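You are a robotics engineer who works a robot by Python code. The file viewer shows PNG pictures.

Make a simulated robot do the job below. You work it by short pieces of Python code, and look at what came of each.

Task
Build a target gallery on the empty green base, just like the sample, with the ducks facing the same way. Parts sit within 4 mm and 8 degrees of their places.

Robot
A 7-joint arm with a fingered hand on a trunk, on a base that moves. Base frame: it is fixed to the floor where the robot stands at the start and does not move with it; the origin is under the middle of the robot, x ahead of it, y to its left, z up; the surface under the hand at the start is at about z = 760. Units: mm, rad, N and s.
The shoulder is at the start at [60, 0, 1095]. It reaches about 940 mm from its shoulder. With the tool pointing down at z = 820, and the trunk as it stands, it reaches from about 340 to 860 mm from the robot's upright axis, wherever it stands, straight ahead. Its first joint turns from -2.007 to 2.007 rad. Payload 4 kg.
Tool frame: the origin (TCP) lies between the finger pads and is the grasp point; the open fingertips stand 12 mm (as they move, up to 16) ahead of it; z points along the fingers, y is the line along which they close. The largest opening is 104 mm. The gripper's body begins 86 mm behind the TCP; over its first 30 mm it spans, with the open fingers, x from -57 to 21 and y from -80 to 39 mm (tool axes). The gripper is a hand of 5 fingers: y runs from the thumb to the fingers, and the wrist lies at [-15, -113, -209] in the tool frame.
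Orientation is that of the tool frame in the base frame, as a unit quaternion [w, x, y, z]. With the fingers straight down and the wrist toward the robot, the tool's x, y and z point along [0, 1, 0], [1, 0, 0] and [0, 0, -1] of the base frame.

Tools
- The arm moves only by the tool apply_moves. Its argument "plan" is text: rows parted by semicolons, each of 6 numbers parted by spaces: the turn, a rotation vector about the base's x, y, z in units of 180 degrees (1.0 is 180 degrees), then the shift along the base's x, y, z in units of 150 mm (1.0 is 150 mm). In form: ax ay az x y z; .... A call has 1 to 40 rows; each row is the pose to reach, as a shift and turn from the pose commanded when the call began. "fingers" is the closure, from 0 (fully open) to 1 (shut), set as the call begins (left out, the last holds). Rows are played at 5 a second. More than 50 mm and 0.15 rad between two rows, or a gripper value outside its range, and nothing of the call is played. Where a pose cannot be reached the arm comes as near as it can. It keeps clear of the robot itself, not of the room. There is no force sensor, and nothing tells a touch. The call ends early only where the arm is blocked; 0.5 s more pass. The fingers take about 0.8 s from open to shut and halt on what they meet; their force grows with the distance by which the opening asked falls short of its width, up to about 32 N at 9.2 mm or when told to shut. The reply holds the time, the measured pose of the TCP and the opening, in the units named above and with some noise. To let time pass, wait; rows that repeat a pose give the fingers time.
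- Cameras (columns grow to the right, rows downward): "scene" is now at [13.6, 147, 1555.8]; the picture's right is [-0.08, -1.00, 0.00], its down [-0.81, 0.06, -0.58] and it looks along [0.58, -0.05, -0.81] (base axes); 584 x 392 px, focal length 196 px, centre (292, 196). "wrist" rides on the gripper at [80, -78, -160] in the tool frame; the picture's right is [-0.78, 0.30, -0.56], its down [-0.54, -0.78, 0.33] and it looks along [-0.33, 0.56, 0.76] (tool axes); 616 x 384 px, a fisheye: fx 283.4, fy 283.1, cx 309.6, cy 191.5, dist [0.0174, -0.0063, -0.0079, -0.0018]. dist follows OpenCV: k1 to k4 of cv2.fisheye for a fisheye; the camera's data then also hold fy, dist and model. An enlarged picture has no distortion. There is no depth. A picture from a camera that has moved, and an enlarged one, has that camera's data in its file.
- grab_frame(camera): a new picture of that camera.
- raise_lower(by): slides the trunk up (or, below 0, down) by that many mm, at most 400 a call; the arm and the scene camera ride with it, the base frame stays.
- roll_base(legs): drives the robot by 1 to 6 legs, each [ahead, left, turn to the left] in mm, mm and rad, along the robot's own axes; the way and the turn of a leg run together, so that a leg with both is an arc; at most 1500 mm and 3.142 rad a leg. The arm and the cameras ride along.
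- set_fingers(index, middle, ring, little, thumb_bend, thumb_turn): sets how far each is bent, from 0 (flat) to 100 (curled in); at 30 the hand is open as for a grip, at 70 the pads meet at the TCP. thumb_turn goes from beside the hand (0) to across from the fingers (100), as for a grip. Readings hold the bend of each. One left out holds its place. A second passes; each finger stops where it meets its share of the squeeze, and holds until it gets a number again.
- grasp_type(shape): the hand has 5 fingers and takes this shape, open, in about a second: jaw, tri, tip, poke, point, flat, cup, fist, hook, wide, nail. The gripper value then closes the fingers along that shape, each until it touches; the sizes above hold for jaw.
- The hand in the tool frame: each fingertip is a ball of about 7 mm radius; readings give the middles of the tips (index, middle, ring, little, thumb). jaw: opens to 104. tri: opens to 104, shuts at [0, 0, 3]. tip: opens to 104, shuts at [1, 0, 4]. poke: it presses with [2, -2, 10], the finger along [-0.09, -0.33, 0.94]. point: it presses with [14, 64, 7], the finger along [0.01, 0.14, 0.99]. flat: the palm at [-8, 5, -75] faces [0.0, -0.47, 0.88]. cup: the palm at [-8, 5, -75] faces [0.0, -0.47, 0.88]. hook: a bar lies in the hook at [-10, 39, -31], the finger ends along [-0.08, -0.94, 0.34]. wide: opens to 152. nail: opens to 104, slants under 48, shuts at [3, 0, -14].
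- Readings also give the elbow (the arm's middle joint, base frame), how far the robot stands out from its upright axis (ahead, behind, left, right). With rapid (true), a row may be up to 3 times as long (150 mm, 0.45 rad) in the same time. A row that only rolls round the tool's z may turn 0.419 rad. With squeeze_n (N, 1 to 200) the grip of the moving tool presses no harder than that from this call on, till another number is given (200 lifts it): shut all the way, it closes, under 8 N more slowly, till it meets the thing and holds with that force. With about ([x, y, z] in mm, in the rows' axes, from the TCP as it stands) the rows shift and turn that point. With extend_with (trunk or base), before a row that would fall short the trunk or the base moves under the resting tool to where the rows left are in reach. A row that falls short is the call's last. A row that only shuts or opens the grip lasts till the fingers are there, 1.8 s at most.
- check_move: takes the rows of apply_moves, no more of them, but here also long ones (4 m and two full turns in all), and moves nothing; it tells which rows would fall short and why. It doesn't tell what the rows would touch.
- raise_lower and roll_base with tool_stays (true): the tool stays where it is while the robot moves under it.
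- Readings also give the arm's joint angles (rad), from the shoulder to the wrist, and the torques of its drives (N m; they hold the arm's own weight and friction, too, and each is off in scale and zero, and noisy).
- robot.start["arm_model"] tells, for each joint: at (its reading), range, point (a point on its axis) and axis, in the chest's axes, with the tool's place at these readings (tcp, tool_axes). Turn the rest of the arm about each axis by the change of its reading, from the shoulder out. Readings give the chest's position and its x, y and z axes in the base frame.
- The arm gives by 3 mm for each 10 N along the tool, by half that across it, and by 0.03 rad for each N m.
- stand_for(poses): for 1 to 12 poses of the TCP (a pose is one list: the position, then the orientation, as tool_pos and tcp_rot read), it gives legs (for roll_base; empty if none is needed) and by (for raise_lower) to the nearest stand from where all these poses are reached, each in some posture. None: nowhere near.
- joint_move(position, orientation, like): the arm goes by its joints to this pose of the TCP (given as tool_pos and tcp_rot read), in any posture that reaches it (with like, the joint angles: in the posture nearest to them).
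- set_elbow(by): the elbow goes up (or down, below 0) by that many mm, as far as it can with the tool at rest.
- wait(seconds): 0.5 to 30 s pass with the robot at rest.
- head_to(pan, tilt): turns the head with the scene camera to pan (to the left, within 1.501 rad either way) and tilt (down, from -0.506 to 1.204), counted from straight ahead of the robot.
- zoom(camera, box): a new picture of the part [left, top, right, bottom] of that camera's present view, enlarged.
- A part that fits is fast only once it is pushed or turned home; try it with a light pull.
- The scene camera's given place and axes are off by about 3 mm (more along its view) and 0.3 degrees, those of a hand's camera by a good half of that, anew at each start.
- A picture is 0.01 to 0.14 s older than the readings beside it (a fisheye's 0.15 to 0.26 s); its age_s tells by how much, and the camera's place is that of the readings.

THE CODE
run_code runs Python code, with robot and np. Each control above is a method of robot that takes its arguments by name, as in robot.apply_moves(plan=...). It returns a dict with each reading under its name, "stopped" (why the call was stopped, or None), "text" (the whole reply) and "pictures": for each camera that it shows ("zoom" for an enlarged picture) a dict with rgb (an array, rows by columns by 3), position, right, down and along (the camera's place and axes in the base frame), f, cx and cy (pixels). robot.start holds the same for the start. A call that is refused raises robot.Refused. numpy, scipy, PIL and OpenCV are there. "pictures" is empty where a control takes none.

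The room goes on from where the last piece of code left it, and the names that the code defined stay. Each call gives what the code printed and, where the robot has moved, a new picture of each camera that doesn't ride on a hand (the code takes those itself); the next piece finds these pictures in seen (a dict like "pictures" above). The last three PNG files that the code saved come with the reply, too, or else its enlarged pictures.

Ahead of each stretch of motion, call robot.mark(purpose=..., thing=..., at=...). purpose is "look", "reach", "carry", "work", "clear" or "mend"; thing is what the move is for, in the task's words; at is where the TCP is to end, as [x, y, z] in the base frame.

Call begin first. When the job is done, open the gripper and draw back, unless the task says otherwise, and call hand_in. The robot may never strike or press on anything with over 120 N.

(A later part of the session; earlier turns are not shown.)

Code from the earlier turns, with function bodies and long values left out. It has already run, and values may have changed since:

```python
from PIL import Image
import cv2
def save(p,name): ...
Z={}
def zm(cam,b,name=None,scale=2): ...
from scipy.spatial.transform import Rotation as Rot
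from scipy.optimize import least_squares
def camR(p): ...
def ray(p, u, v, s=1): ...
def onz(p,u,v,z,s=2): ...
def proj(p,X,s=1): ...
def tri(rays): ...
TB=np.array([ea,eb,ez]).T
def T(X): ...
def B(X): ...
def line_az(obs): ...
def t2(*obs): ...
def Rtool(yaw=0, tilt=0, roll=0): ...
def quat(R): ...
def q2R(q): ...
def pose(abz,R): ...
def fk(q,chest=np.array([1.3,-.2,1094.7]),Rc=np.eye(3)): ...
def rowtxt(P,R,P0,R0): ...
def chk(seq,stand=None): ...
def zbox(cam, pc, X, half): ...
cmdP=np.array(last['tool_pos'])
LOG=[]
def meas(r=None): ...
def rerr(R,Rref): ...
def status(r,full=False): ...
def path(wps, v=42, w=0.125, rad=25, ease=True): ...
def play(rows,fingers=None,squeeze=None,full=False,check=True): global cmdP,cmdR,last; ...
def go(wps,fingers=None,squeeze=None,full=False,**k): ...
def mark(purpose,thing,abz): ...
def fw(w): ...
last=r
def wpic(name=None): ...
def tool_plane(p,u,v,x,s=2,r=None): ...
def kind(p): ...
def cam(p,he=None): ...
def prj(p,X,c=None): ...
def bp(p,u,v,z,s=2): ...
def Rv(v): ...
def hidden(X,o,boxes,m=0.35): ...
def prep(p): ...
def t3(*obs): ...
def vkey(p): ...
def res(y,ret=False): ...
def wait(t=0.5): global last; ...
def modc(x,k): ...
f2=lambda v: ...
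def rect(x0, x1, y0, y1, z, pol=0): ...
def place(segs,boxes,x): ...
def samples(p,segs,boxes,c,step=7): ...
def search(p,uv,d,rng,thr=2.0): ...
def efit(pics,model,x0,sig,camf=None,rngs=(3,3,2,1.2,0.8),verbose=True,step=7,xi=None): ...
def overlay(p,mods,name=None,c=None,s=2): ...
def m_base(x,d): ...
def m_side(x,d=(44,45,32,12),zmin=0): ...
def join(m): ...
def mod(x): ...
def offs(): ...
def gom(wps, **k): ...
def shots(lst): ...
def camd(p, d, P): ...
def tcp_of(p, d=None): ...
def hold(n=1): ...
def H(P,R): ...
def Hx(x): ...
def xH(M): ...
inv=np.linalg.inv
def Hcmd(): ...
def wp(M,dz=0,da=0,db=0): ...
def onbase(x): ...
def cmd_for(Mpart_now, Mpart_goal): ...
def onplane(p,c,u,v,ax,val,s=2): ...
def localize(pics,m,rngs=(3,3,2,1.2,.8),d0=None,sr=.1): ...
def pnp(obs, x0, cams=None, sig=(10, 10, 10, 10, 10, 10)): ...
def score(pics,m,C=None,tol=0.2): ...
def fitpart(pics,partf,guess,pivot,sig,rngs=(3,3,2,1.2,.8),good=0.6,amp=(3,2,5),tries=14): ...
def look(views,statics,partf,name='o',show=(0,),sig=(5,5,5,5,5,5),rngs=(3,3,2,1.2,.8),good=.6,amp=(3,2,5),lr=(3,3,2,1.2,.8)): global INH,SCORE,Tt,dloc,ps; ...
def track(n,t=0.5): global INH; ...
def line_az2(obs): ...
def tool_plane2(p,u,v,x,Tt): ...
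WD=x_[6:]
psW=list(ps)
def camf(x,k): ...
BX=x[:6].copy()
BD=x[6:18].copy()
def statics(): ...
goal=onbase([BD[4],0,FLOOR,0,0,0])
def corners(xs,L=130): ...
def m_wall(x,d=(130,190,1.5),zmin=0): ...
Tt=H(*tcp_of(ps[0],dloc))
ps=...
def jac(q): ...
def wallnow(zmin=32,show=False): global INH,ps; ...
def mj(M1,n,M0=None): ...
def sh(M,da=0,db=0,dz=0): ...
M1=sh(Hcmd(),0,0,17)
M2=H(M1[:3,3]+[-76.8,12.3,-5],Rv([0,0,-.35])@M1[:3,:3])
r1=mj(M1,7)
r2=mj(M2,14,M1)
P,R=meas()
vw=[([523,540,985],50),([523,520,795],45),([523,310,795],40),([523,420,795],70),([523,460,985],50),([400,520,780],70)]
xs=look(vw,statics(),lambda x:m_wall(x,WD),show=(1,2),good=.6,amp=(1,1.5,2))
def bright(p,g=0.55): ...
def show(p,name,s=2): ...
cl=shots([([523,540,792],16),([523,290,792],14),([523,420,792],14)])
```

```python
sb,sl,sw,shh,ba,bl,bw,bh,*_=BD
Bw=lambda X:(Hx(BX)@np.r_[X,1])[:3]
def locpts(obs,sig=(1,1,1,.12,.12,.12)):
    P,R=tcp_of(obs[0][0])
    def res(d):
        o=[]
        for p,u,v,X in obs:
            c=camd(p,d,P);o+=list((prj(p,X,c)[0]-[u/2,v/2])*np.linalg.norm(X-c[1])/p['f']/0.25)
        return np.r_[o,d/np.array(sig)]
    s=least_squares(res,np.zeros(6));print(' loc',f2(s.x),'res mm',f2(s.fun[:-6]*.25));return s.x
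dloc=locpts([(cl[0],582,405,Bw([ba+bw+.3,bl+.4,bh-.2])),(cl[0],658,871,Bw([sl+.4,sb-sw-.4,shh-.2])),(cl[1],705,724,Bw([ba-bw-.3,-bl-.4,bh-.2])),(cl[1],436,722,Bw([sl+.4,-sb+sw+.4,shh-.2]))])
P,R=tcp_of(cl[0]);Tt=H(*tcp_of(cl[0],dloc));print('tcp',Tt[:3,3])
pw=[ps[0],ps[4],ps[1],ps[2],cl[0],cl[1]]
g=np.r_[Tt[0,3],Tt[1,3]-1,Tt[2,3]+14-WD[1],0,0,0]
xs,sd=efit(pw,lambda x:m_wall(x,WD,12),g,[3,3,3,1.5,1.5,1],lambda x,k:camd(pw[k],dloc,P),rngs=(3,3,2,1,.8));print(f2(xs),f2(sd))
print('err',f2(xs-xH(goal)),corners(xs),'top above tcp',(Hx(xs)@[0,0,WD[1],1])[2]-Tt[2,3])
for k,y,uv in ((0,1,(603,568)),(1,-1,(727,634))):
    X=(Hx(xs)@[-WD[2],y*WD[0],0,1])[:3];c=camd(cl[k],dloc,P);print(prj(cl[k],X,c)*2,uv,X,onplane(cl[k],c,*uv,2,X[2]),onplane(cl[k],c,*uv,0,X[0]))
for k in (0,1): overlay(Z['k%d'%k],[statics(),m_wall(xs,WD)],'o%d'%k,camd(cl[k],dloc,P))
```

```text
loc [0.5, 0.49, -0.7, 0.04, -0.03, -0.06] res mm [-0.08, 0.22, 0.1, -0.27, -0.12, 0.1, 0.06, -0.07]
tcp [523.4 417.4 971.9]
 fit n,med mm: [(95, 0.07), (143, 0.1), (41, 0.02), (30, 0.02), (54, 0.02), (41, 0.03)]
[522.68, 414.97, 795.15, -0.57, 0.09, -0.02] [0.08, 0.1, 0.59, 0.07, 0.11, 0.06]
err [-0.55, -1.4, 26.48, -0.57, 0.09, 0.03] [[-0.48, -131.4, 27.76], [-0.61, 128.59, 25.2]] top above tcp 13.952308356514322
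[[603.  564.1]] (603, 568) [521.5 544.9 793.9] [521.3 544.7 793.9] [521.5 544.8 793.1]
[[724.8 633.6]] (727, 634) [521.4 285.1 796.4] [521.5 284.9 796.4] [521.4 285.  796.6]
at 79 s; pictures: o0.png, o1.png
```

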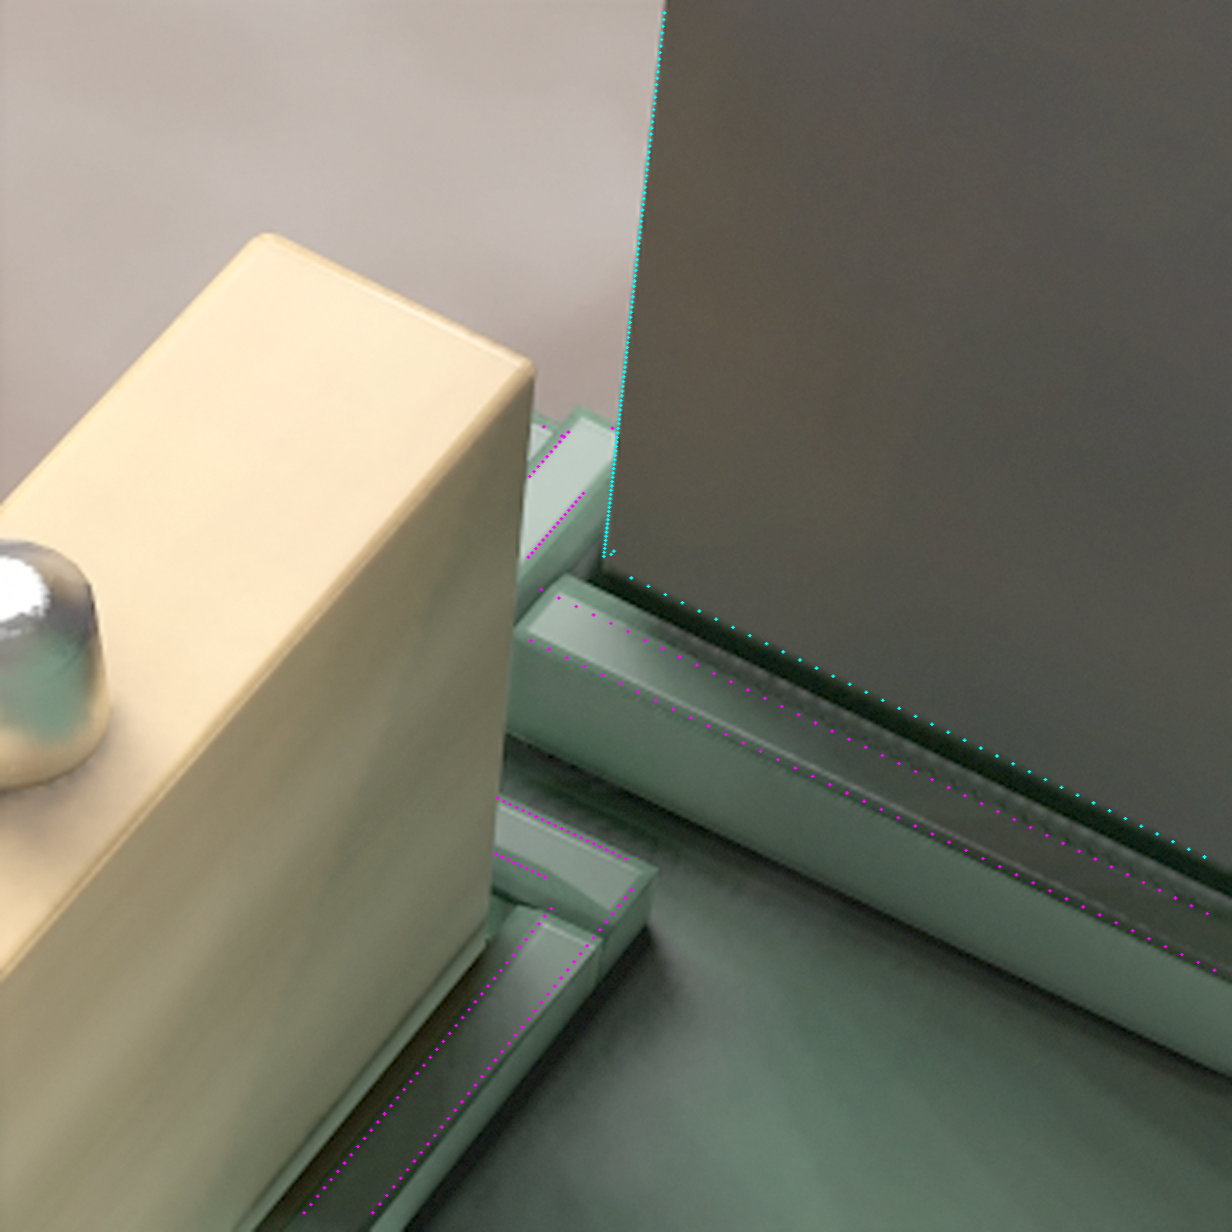

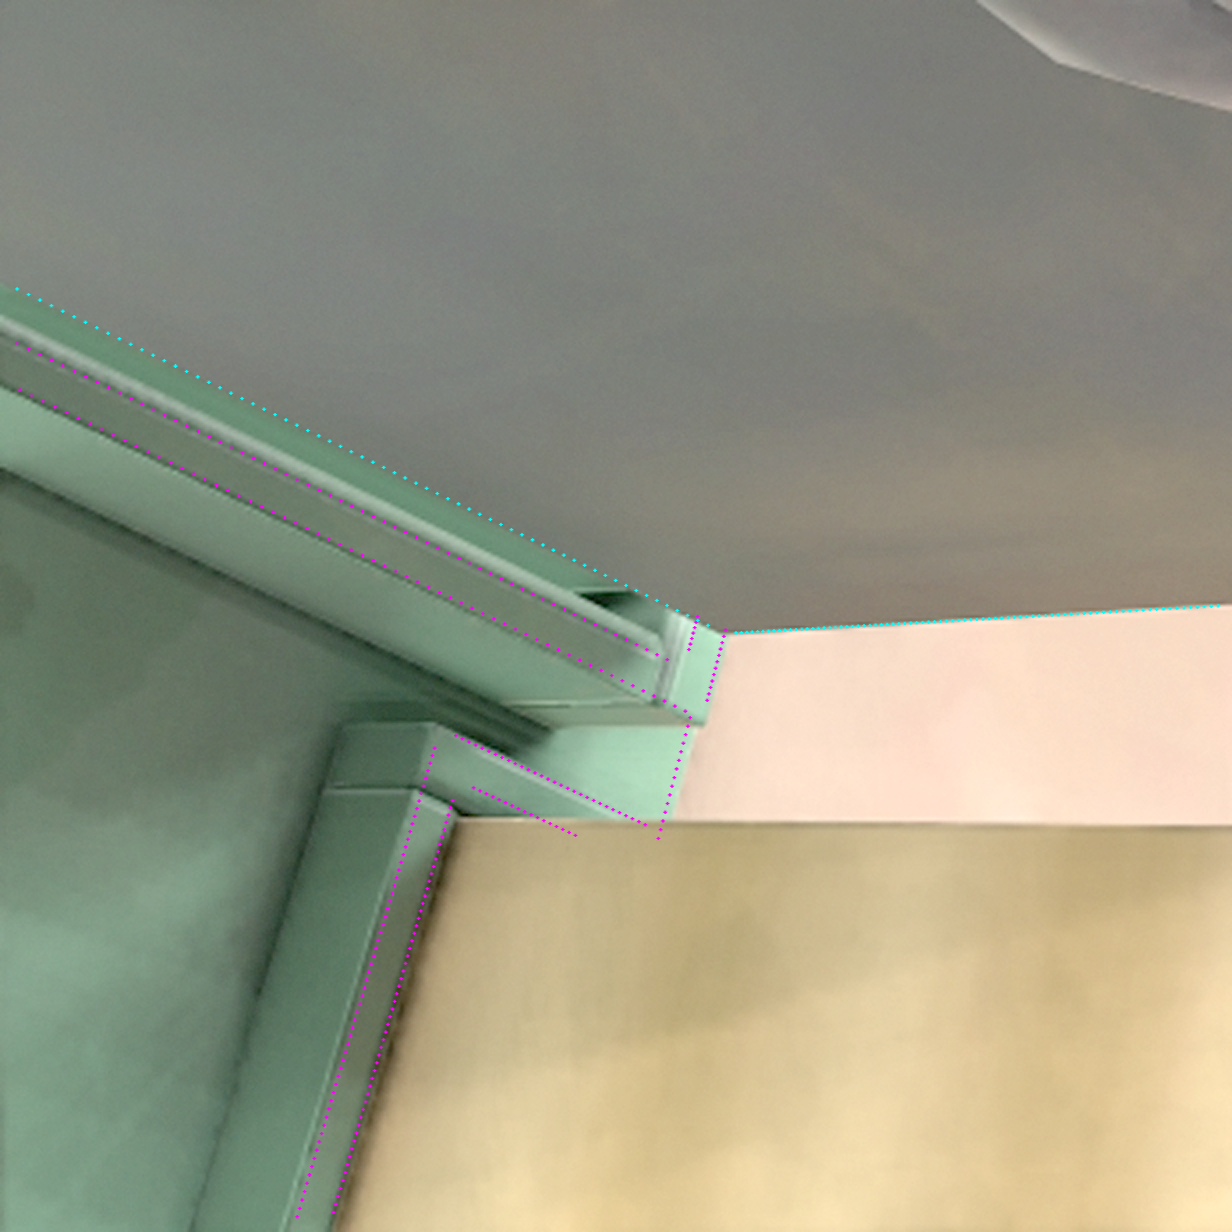

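```python
INH=inv(Tt)@Hx(xs)
M1=sh(Hcmd(),.6,1.1,-2);M2=sh(M1,0,0,-12)
play(mj(M1,3)+mj(M2,7,M1),full=True)
status(wait(),True)
cl=shots([([523,540,792],16),([523,290,792],14)])
for k in range(2): show(bright(cl[k]),'k%d'%k,1)
xs=wallnow(zmin=14)
```

```text
t 81.0 pos [526.1 414.6 963.7] off [ 2.2 -4.1  5. ] rot off [-0.14, 0.01, -0.5] w 0.0 stopped None
 tips [[9.3, 3.5, 3.1], [-8.1, 3.9, 3.3], [-24.2, -4.0, -65.9], [-37.3, -6.4, -70.0], [-0.3, -6.8, 1.7]] bend [71.0, 70.0, 100.0, 100.0, 70.0, 100.0] 
 q [-0.682, 0.475, -0.304, 1.873, -0.735, 0.232, 1.133] tq [-2.82, -15.9, 1.17, -8.98, 0.14, -2.0, 0.28] elbow [ 152.8  325.7 1407.8]
t 81.5 pos [526.3 414.5 963.6] off [ 2.3 -4.2  4.9] rot off [-0.14, 0.01, -0.5] w 0.0 stopped None
 tips [[9.3, 3.5, 3.1], [-7.9, 4.6, 3.2], [-24.2, -4.0, -65.9], [-37.3, -6.4, -70.0], [-0.3, -6.8, 1.7]] bend [71.0, 70.0, 100.0, 100.0, 70.0, 100.0] 
 q [-0.682, 0.475, -0.304, 1.873, -0.735, 0.234, 1.133] tq [-3.25, -16.34, 1.44, -8.81, 0.18, -1.94, 0.24] elbow [ 152.8  325.7 1407.8]
 wall [523.16, 417.09, 785.67, 1.16, 0.8, -0.16] score 0.74 top above tcp 13.2
at 82 s; pictures: scene, k0.png, k1.png
```

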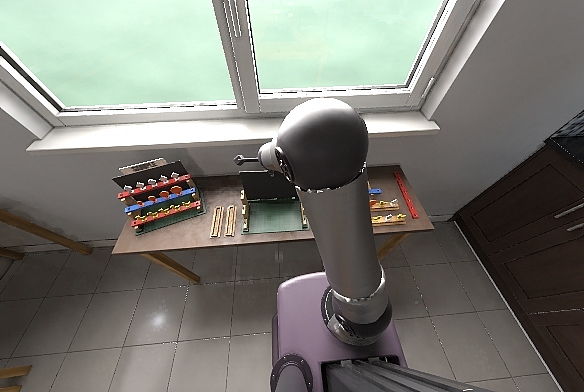

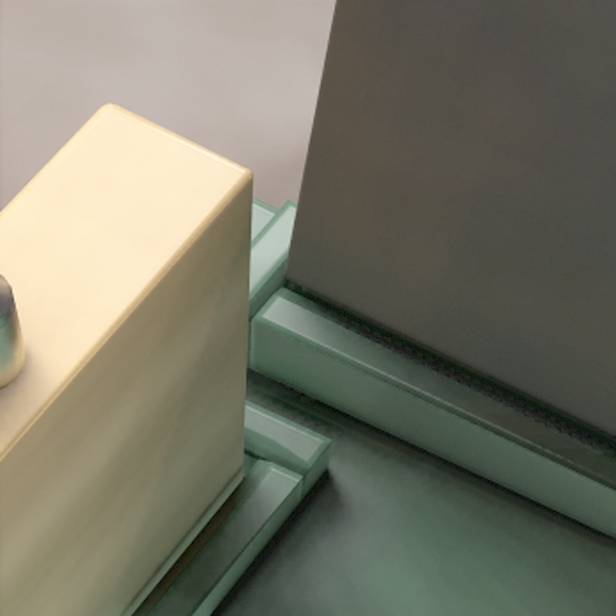

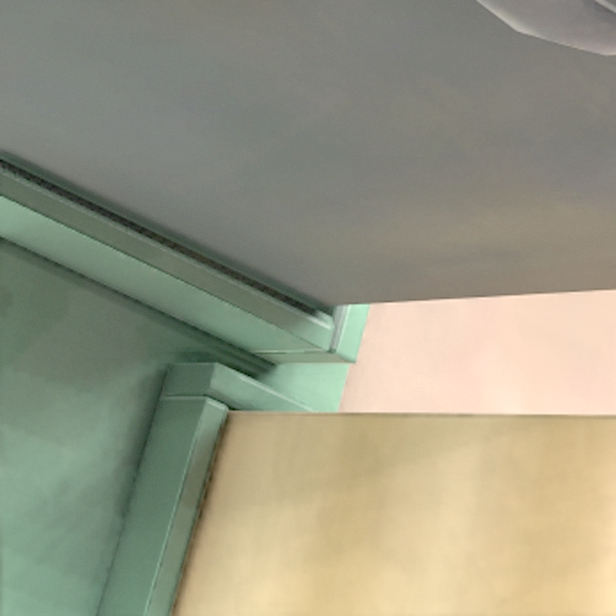

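```python
mark('mend','back wall',T(cmdP)+[0,-1.6,9])
play(mj(sh(Hcmd(),0,-1.6,9),5),full=True)
status(wait(),True)
cl=shots([([523,540,792],16),([523,290,792],14)])
for k in range(2): show(bright(cl[k]),'k%d'%k)
xs=wallnow(zmin=14)
```

```text
t 82.7 pos [523.3 417.4 967.4] off [-0.6  0.3 -0.3] rot off [-0.09, 0.11, 0.08] w 0.0 stopped None
 tips [[9.3, 4.7, 3.3], [-7.9, 4.6, 3.2], [-24.2, -4.0, -65.9], [-37.3, -6.4, -70.0], [-0.6, -5.9, 2.9]] bend [71.0, 70.0, 100.0, 100.0, 70.0, 100.0] 
 q [-0.677, 0.459, -0.29, 1.874, -0.728, 0.246, 1.119] tq [-0.56, -20.83, -2.8, -10.45, -0.47, -1.05, 0.2] elbow [ 151.7  324.3 1410.3]
t 83.2 pos [523.  417.1 967.9] off [-0.9  0.   0.2] rot off [-0.09, 0.11, -0.08] w 0.0 stopped None
 tips [[9.3, 4.7, 3.3], [-7.9, 4.6, 3.2], [-24.2, -4.0, -65.9], [-37.3, -6.4, -70.0], [-0.6, -5.9, 2.9]] bend [71.0, 70.0, 100.0, 100.0, 70.0, 100.0] 
 q [-0.677, 0.459, -0.29, 1.876, -0.728, 0.246, 1.119] tq [0.3, -20.76, -2.36, -10.73, -0.38, -1.06, 0.13] elbow [ 151.7  324.3 1410.3]
 wall [521.05, 415.39, 790.13, -0.16, 0.13, 0.39] score 0.81 top above tcp 13.3
at 83 s; pictures: scene, k0.png, k1.png
```

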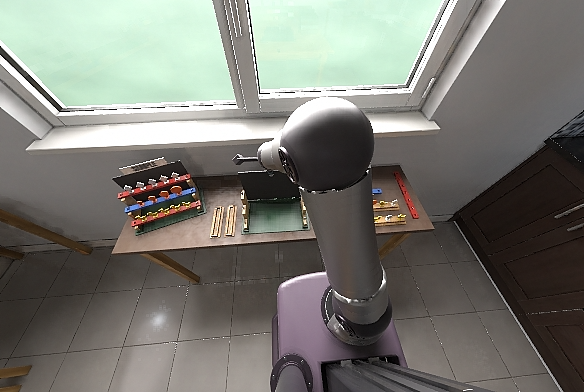

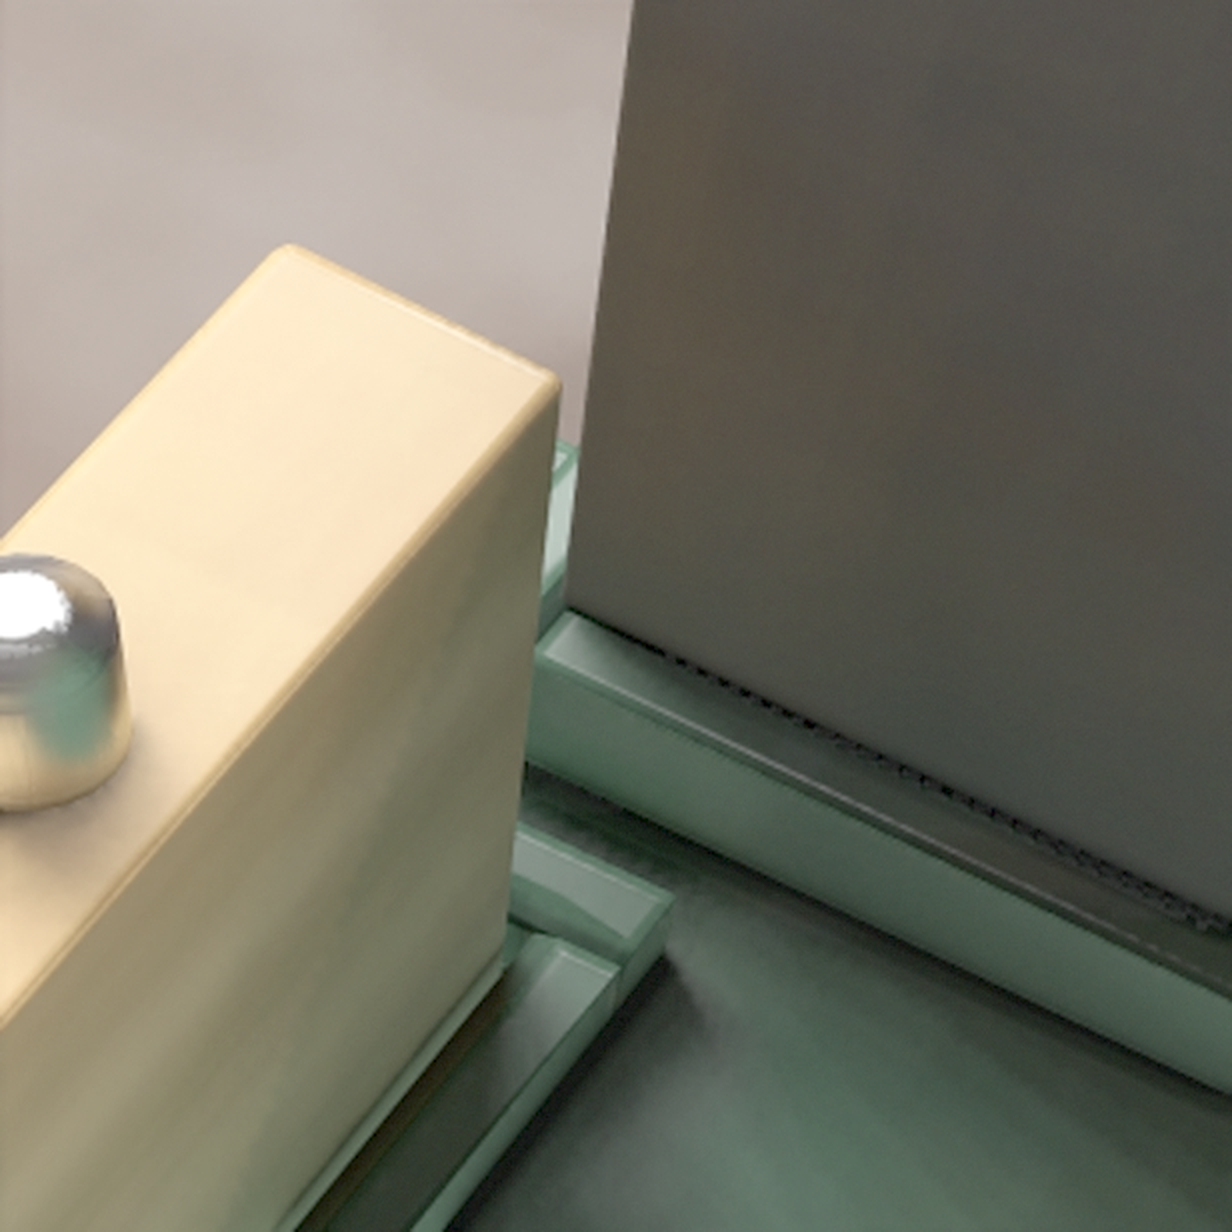

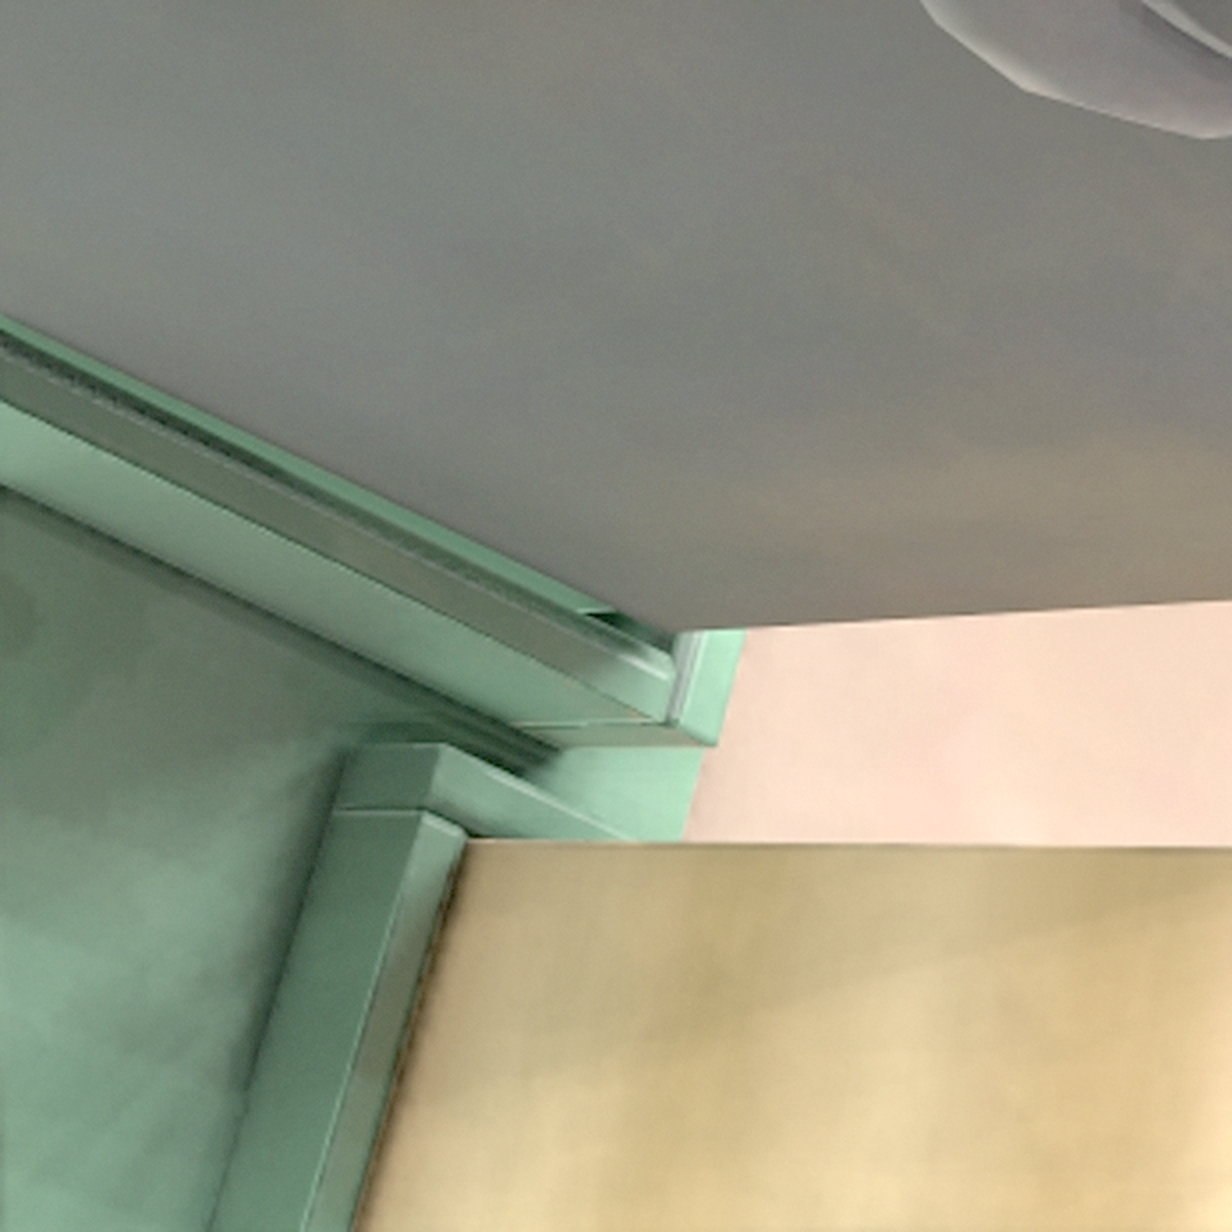

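```python
dloc=locpts([(cl[0],673,895,Bw([sl+.4,sb-sw-.4,shh-.2])),(cl[1],717,745,Bw([ba-bw-.3,-bl-.4,bh-.2])),(cl[1],442,743,Bw([sl+.4,-sb+sw+.4,shh-.2]))])
P,R=tcp_of(cl[0]);Tt=H(*tcp_of(cl[0],dloc));print('tcp',Tt[:3,3])
pw=list(ps)+cl
xs,sd=efit(pw,lambda x:m_wall(x,WD,12),xH(Tt@INH),[3,3,3,1.5,1.5,1],lambda x,k:camd(pw[k],dloc,P),rngs=(2,1,.8));print(f2(xs),f2(sd))
print('err',f2(xs-xH(goal)),corners(xs))
c=camd(cl[0],dloc,P)
print('wall L',onplane(cl[0],c,566,607,2,790),'front wall L end',onplane(cl[0],c,535,652,2,790),onplane(cl[0],c,569,611,2,788.3))
print('wall R',onplane(cl[1],c,675,631,2,790),'front wall R end',onplane(cl[1],c,668,722,2,789.5),onplane(cl[1],c,674,662,2,788.3))
```

```text
loc [1.36, 1.6, -0.69, 0.11, -0.06, -0.01] res mm [-0.0, -0.04, -0.3, 0.04, 0.23, -0.08]
tcp [523.  417.9 966.8]
 fit n,med mm: [(91, 0.07), (56, 0.01), (143, 0.09), (61, 0.02), (79, 0.11), (57, 0.01), (46, 0.02)]
[522.61, 417.33, 789.48, -0.04, 0.06, 0.39] [0.05, 0.05, 0.16, 0.03, 0.03, 0.03]
err [-0.62, 0.96, 20.82, -0.04, 0.06, 0.44] [[0.38, -129.04, 20.92], [-1.62, 130.96, 20.72]]
wall L [520.3 546.8 790. ] front wall L end [517.2 546.5 790. ] [520.6 546.8 788.3]
wall R [522.6 286.9 790. ] front wall R end [516.4 285.  789.5] [520.9 285.1 788.3]
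at 83 s; pictures: none, as the robot has not moved
```

```python
def about(M,c,rv): c=np.array(c,float);return H(c,np.eye(3))@H([0,0,0],Rv(rv))@H(-c,np.eye(3))@M
M0=about(sh(Hcmd(),.7),T(cmdP),[0,0,-.45]);cL=T(cmdP)+[0,130,-177]
M1=about(sh(M0,0,0,.7),cL,[1.0,0,0])
M2=sh(M1,0,-1.9,0)
M3=sh(M0,0,-1.5,-8)
mark('carry','back wall',M3[:3,3]-[0,0,13])
play(mj(M1,4)+mj(M2,2,M1)+mj(M3,5,M2),full=True)
status(wait(),True)
cl=shots([([523,540,792],16),([523,290,792],14)])
for k in range(2): show(bright(cl[k]),'k%d'%k,1)
xs=wallnow(zmin=14)
```

```text
t 85.8 pos [524.5 413.8 961. ] off [-0.1 -1.8  1.3] rot off [0.09, 0.14, -0.36] w 0.0 stopped None
 tips [[9.3, 4.7, 3.3], [-8.4, 4.2, 4.0], [-24.2, -4.0, -65.9], [-37.3, -6.4, -70.0], [-0.6, -5.9, 2.9]] bend [71.0, 70.0, 100.0, 100.0, 70.0, 100.0] 
 q [-0.689, 0.478, -0.314, 1.881, -0.745, 0.223, 1.155] tq [-0.29, -19.96, -3.2, -10.79, -0.46, -0.91, 0.19] elbow [ 154.9  331.5 1402.7]
t 86.3 pos [524.7 414.3 961.2] off [ 0.  -1.3  1.5] rot off [0.09, 0.14, -0.36] w 0.0 stopped None
 tips [[9.3, 4.7, 3.3], [-8.4, 4.2, 4.0], [-24.2, -4.0, -65.9], [-37.3, -6.4, -70.0], [-0.6, -5.9, 2.9]] bend [71.0, 70.0, 100.0, 100.0, 70.0, 100.0] 
 q [-0.691, 0.48, -0.314, 1.881, -0.745, 0.223, 1.155] tq [0.21, -20.45, -2.95, -10.62, -0.37, -0.98, 0.13] elbow [ 153.1  329.4 1406.9]
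 wall [523.06, 414.08, 783.49, 0.4, 0.42, -0.19] score 0.81 top above tcp 13.3
at 86 s; pictures: scene, k0.png, k1.png
```

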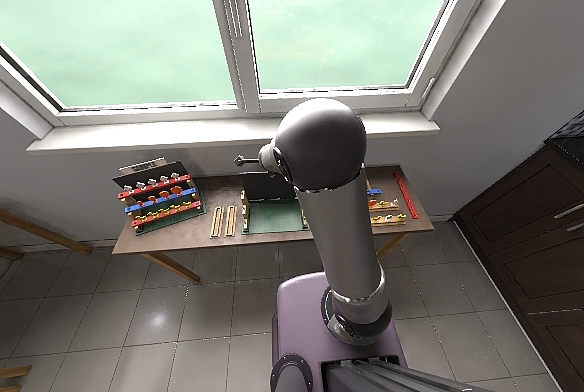

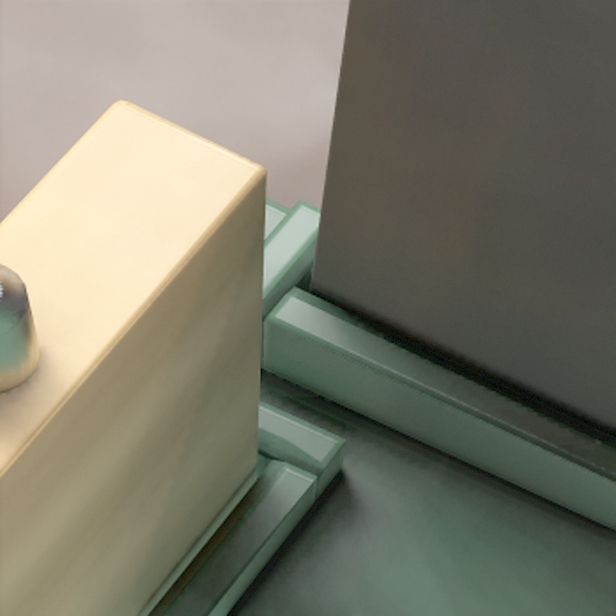

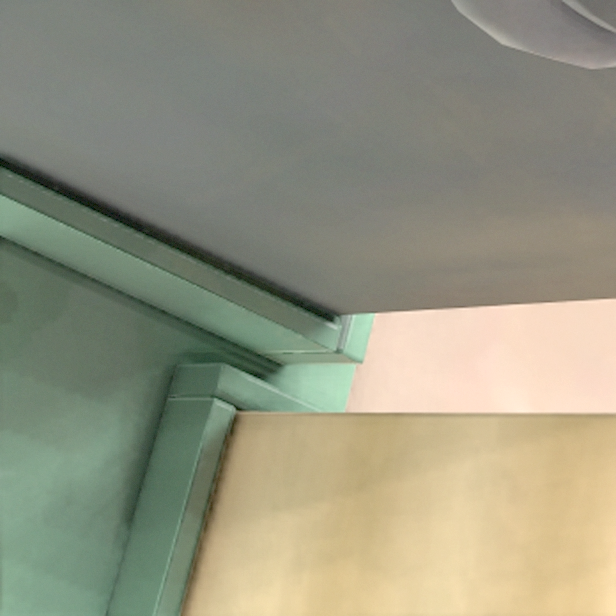

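```python
play(mj(sh(Hcmd(),2.6,1.0,-18),9),full=True)
status(wait(),True)
def m_base2():
    # edges that stay clear in dim light: slot outlines with no polarity
    sb,sl,sw,s_,ba,bl,bw,bh,p0,p1,pw_,tw=BD;S=rect(p0,p1,-pw_,pw_,0)
    for y in (-sb,sb): S+=rect(-sl-.3,sl+.3,y-sw-.3,y+sw+.3,s_-.2)
    S+=rect(ba-bw-.3,ba+bw+.3,-bl-.3,bl+.3,bh-.2)
    return place(S,[],BX)[0],statics()[1]
cl=shots([([523,540,792],16),([523,290,792],14)])
for k in range(2): show(bright(cl[k]),'k%d'%k)
xs=wallnow(zmin=26)
```

```text
t 88.1 pos [527.8 415.1 945.2] off [ 0.5 -1.5  3.5] rot off [0.12, -0.03, -0.29] w 0.0 stopped None
 tips [[9.3, 4.7, 3.3], [-7.5, 4.3, 3.6], [-24.2, -4.0, -65.9], [-37.3, -6.4, -70.0], [-0.6, -5.9, 2.9]] bend [71.0, 70.0, 100.0, 100.0, 70.0, 100.0] 
 q [-0.723, 0.529, -0.358, 1.876, -0.757, 0.18, 1.192] tq [0.41, -16.4, -2.26, -7.8, -0.08, -0.52, 0.04] elbow [ 161.5  342.2 1398.1]
t 88.6 pos [527.7 415.  945.1] off [ 0.4 -1.6  3.4] rot off [0.09, 0.13, -0.29] w 0.0 stopped None
 tips [[9.3, 4.7, 3.3], [-7.5, 4.3, 3.6], [-24.2, -4.0, -65.9], [-37.3, -6.4, -70.0], [-0.6, -5.9, 2.9]] bend [71.0, 70.0, 100.0, 100.0, 70.0, 100.0] 
 q [-0.721, 0.529, -0.354, 1.874, -0.756, 0.183, 1.19] tq [0.22, -16.41, -2.02, -6.68, -0.14, -0.4, 0.01] elbow [ 161.5  342.2 1398.1]
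 wall [522.41, 413.62, 768.92, -0.18, 1.67, -0.02] score 0.81 top above tcp 13.7
at 89 s; pictures: scene, k0.png, k1.png
```

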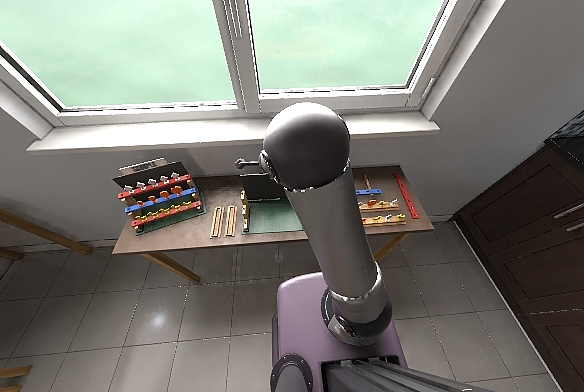

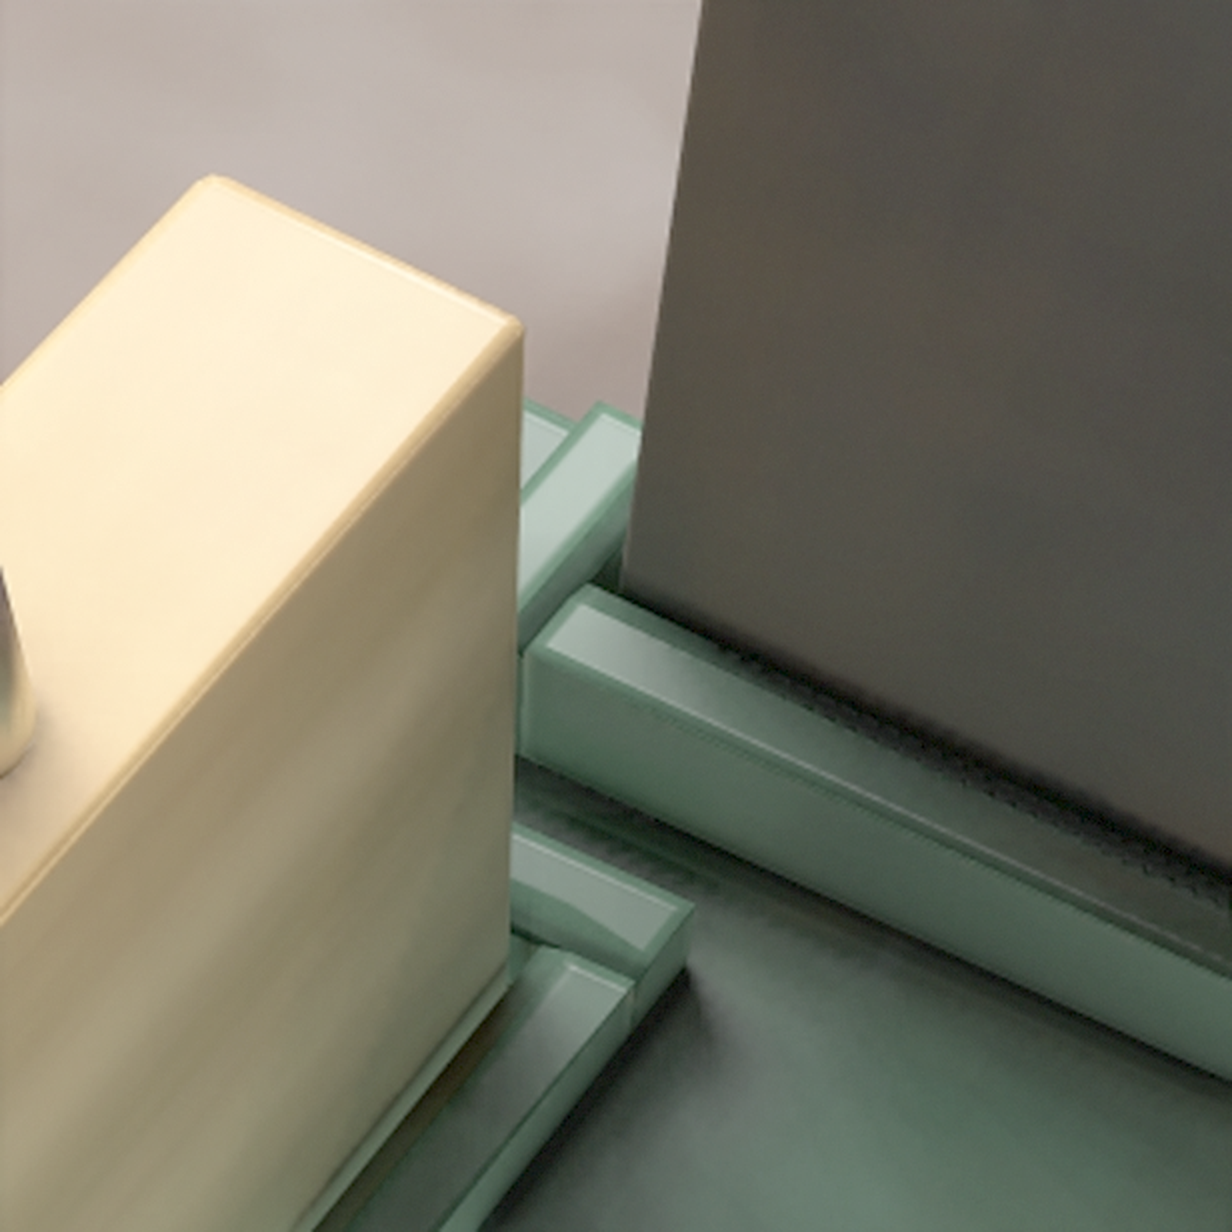

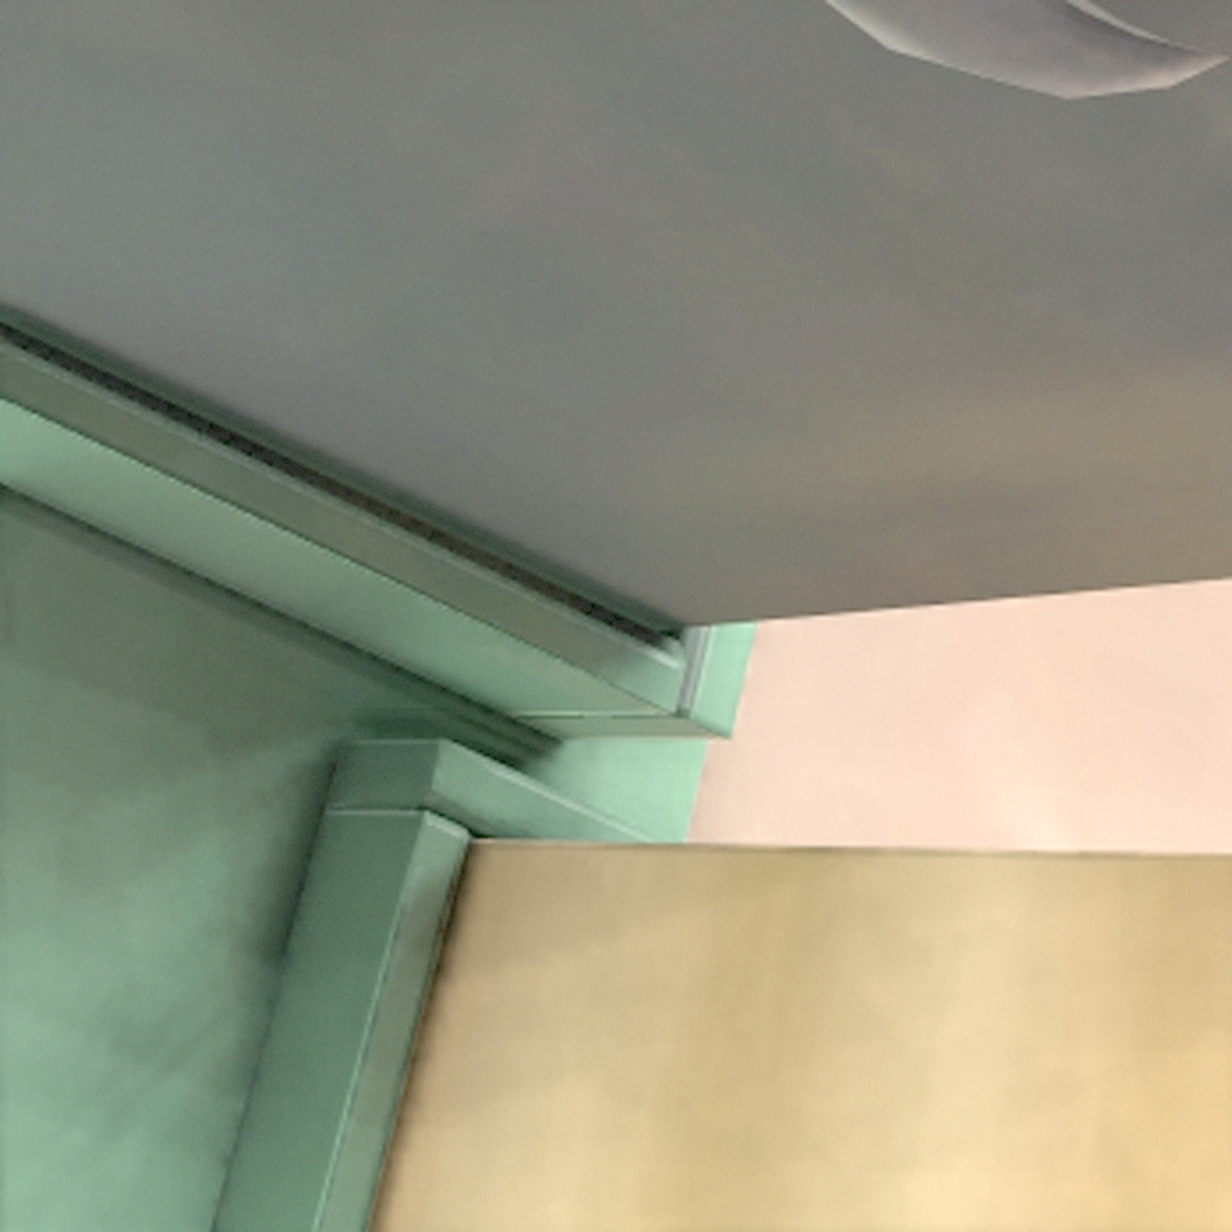

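```python
mark('clear','back wall',T(cmdP)+[0,0,45])
play(hold(1),fingers=fw(26))
status(wait(1),True)
xs=wallnow(zmin=26);WP=xs.copy()
print('room wall',bp(Z['t4'],385,440,1032.2),bp(Z['t4'],470,433,1032.2),'sill corner',bp(Z['t4'],246,574,1032))
print('table back',bp(Z['w1'],690,1230,760.5),bp(Z['w1'],145,600,760.5),bp(psW[0],0,8,760.5),bp(psW[0],1232,762,760.5))
print('rail',t3(('s3',983,509),('w2',912,833)),t3(('s3',968,556),('w2',820,879)),bp(Z['w2'],912,833,772.5),bp(Z['w2'],820,879,772.5),bp(Z['h1'],623,138,772.5),bp(Z['h1'],609,180,760.5))
print('holder',bp(Z['w2'],724,972,765),bp(Z['w2'],661,928,789),bp(Z['h1'],582,372,765),bp(Z['h1'],546,397,789))
zm('scene',zbox('scene',seen['scene'],[430,400,1120],60),'g2')
```

```text
t 90.2 pos [527.9 416.  941.6] off [ 0.6 -0.5 -0.1] rot off [0.09, 0.13, -0.29] w 26.6 stopped None
t 91.2 pos [527.9 416.  941.6] off [ 0.6 -0.5 -0.1] rot off [0.09, 0.13, -0.29] w 26.6 stopped None
 tips [[9.5, 20.0, 3.5], [-8.4, 20.9, 3.0], [-24.5, -7.8, -55.2], [-37.3, -8.4, -61.6], [-0.1, -21.0, 4.0]] bend [60.0, 60.0, 95.0, 97.0, 60.0, 100.0] 
 q [-0.731, 0.539, -0.368, 1.876, -0.759, 0.171, 1.201] tq [0.03, -15.29, -2.32, -6.05, -0.12, -0.32, 0.06] elbow [ 161.1  346.3 1395.3]
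 wall [523.54, 414.58, 768.61, -0.15, 1.68, -0.05] score 0.75 top above tcp 17.6
room wall [ 710.  1368.9 1032.2] [ 711.6 1346.7 1032.2] sill corner [ 653.  1368.1 1032. ]
table back [719.5  10.8 760.5] [714.9 379.8 760.5] [708.  704.2 760.5] [711.8 472.6 760.5]
rail (array([680.3, 271.9, 777.9]), array([0.9, 0.9])) (array([657.8, 272.1, 775.1]), array([1.3, 1.3])) [683.  273.6 772.5] [658.2 272.3 772.5] [652.4 555.9 772.5] [653.9 556.  760.5]
holder [631.4 266.  765. ] [614.4 268.  789. ] [629.4 545.3 765. ] [612.6 543.5 789. ]
at 91 s; pictures: scene, g2.png
```

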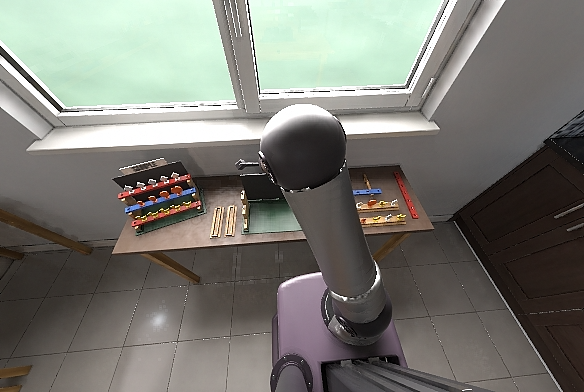

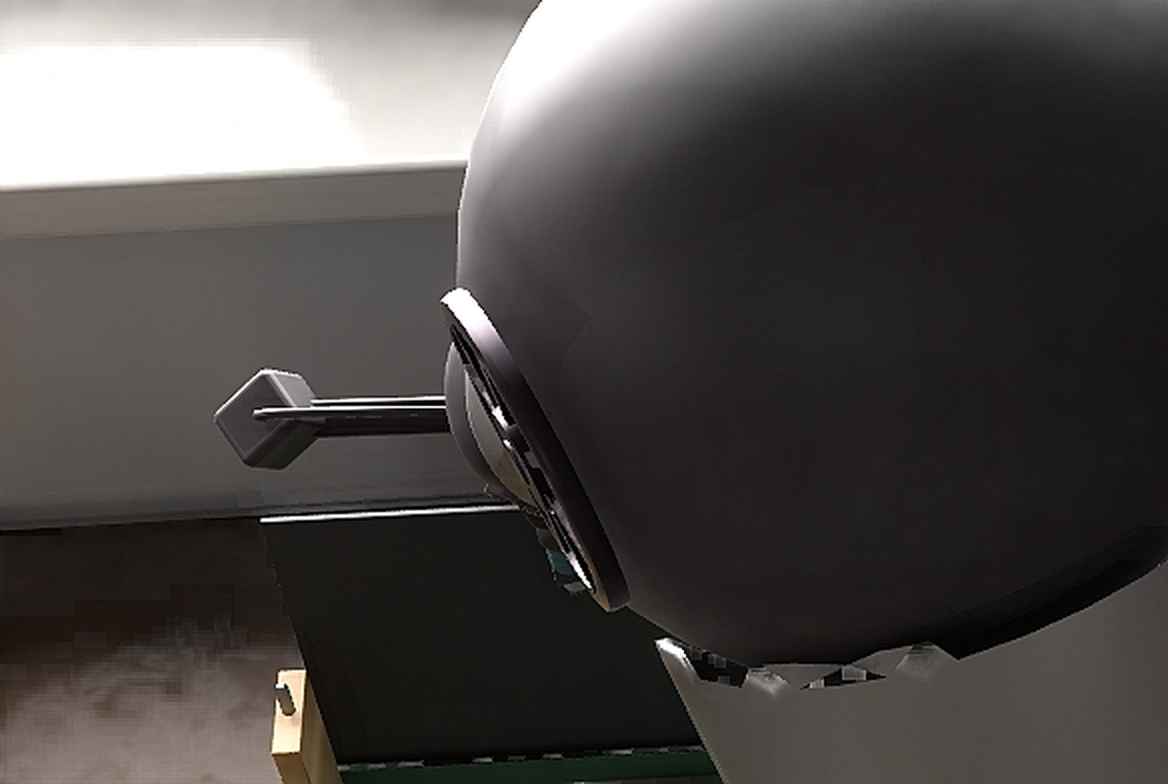

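```python
print(last['stands out'],last['robot x, y, heading'],T([*last['robot x, y, heading'][:2],0]),meas()[0])
for c,R_,r in LOG: 
    Rm=q2R(r['tcp_rot']);h=r['robot x, y, heading'];Rz=Rot.from_euler('z',h[2]).as_matrix();p=Rz.T@(np.array(r['tool_pos'])-[h[0],h[1],0]);y=Rz.T@Rm[:,1]
    k=0 if abs(y[0])>.9 else 1
    print(r['t'],'tipy',r['fingertips'][1][1],'tilt',round(float(np.degrees(np.arcsin(-y[2]))),1),'back',round(r['stands out'][0 if k==0 else 2]-p[k],1),end=' | ')
def circ(im,p,X,rad,col,s=2):
    R,o=cam(p);v=X-o;v/=np.linalg.norm(v);u1=np.cross(v,[0,0,1]);u1/=np.linalg.norm(u1);u2=np.cross(v,u1)
    pts=prj(p,[X+rad*(np.cos(a)*u1+np.sin(a)*u2) for a in np.linspace(0,2*np.pi,60)])*s
    cv2.polylines(im,[pts.astype(np.int32)],True,col,1,cv2.LINE_AA)
r=robot.start;Mt=H(T(r['tool_pos']),TB.T@q2R(r['tcp_rot']));p=Z['s7'];im=cv2.resize(p['rgb'],None,fx=2,fy=2)
for X,rad,col in [([-15,-113,-209],40,(255,0,0)),([-15,-113,-209],50,(255,255,0)),([-15,-71,-153],40,(0,255,0))]: circ(im,p,(Mt@np.r_[X,1])[:3],rad,col)
Image.fromarray(im).save('o0.png')
p=Z['C_sc'];r=LOG[0][2];Mt=H(T(r['tool_pos']),TB.T@q2R(r['tcp_rot']));im=cv2.resize(p['rgb'],None,fx=2,fy=2)
for X,rad,col in [([-15,-113,-209],40,(255,0,0)),([-15,-113,-209],50,(255,255,0)),([-15,-71,-153],40,(0,255,0))]: circ(im,p,(Mt@np.r_[X,1])[:3],rad,col)
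Image.fromarray(im).save('o1.png')
```

```text
[616.0, 276.0, 276.0, 276.0] [47.5, 223.1, -0.333] [-28.9 226.3   0. ] [527.9 416.  941.6]
7.3 tipy 26.3 tilt 0.2 back 63.1 | 9.9 tipy 18.3 tilt -1.6 back 57.5 | 11.6 tipy 9.8 tilt -1.6 back 51.5 | 16.2 tipy 9.8 tilt -2.5 back 219.0 | 17.9 tipy 9.8 tilt -2.4 back 214.0 | 19.9 tipy 9.8 tilt -2.4 back 215.6 | 21.4 tipy 9.5 tilt -2.3 back 214.5 | 23.3 tipy 20.1 tilt -2.4 back 214.0 | 27.3 tipy 20.1 tilt -2.0 back 57.8 | 29.0 tipy 20.1 tilt -1.9 back 57.9 | 30.4 tipy 9.9 tilt -1.9 back 49.8 | 33.1 tipy 8.0 tilt -2.1 back 49.3 | 35.3 tipy 6.4 tilt 0.6 back 50.8 | 38.0 tipy 9.3 tilt 0.6 back 51.8 | 41.4 tipy 9.8 tilt -2.3 back 49.0 | 43.9 tipy 8.1 tilt -2.3 back 49.0 | 45.6 tipy 8.1 tilt -1.7 back 50.8 | 47.2 tipy 8.1 tilt -1.8 back 49.0 | 48.6 tipy 18.7 tilt -1.8 back 57.2 | 53.0 tipy 18.7 tilt -1.9 back 57.4 | 55.0 tipy 18.7 tilt -3.0 back 57.2 | 56.6 tipy 5.4 tilt -3.0 back 47.2 | 59.6 tipy 4.2 tilt -1.6 back 45.6 | 62.7 tipy 17.9 tilt -3.0 back 55.8 | 64.3 tipy 4.8 tilt -3.1 back 46.0 | 66.1 tipy 5.0 tilt -2.9 back 44.6 | 68.3 tipy 5.0 tilt -3.2 back 45.0 | 69.9 tipy 4.0 tilt -3.1 back 44.8 | 73.5 tipy 4.5 tilt -3.0 back 44.8 | 78.4 tipy 4.5 tilt -3.0 back 45.1 | 81.0 tipy 3.9 tilt -3.0 back 44.2 | 82.7 tipy 4.6 tilt -2.9 back 45.6 | 85.8 tipy 4.2 tilt -2.9 back 44.9 | 88.1 tipy 4.3 tilt -3.0 back 45.6 | 90.2 tipy 20.9 tilt -2.9 back 58.5 |
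at 91 s; pictures: o0.png, o1.png
```

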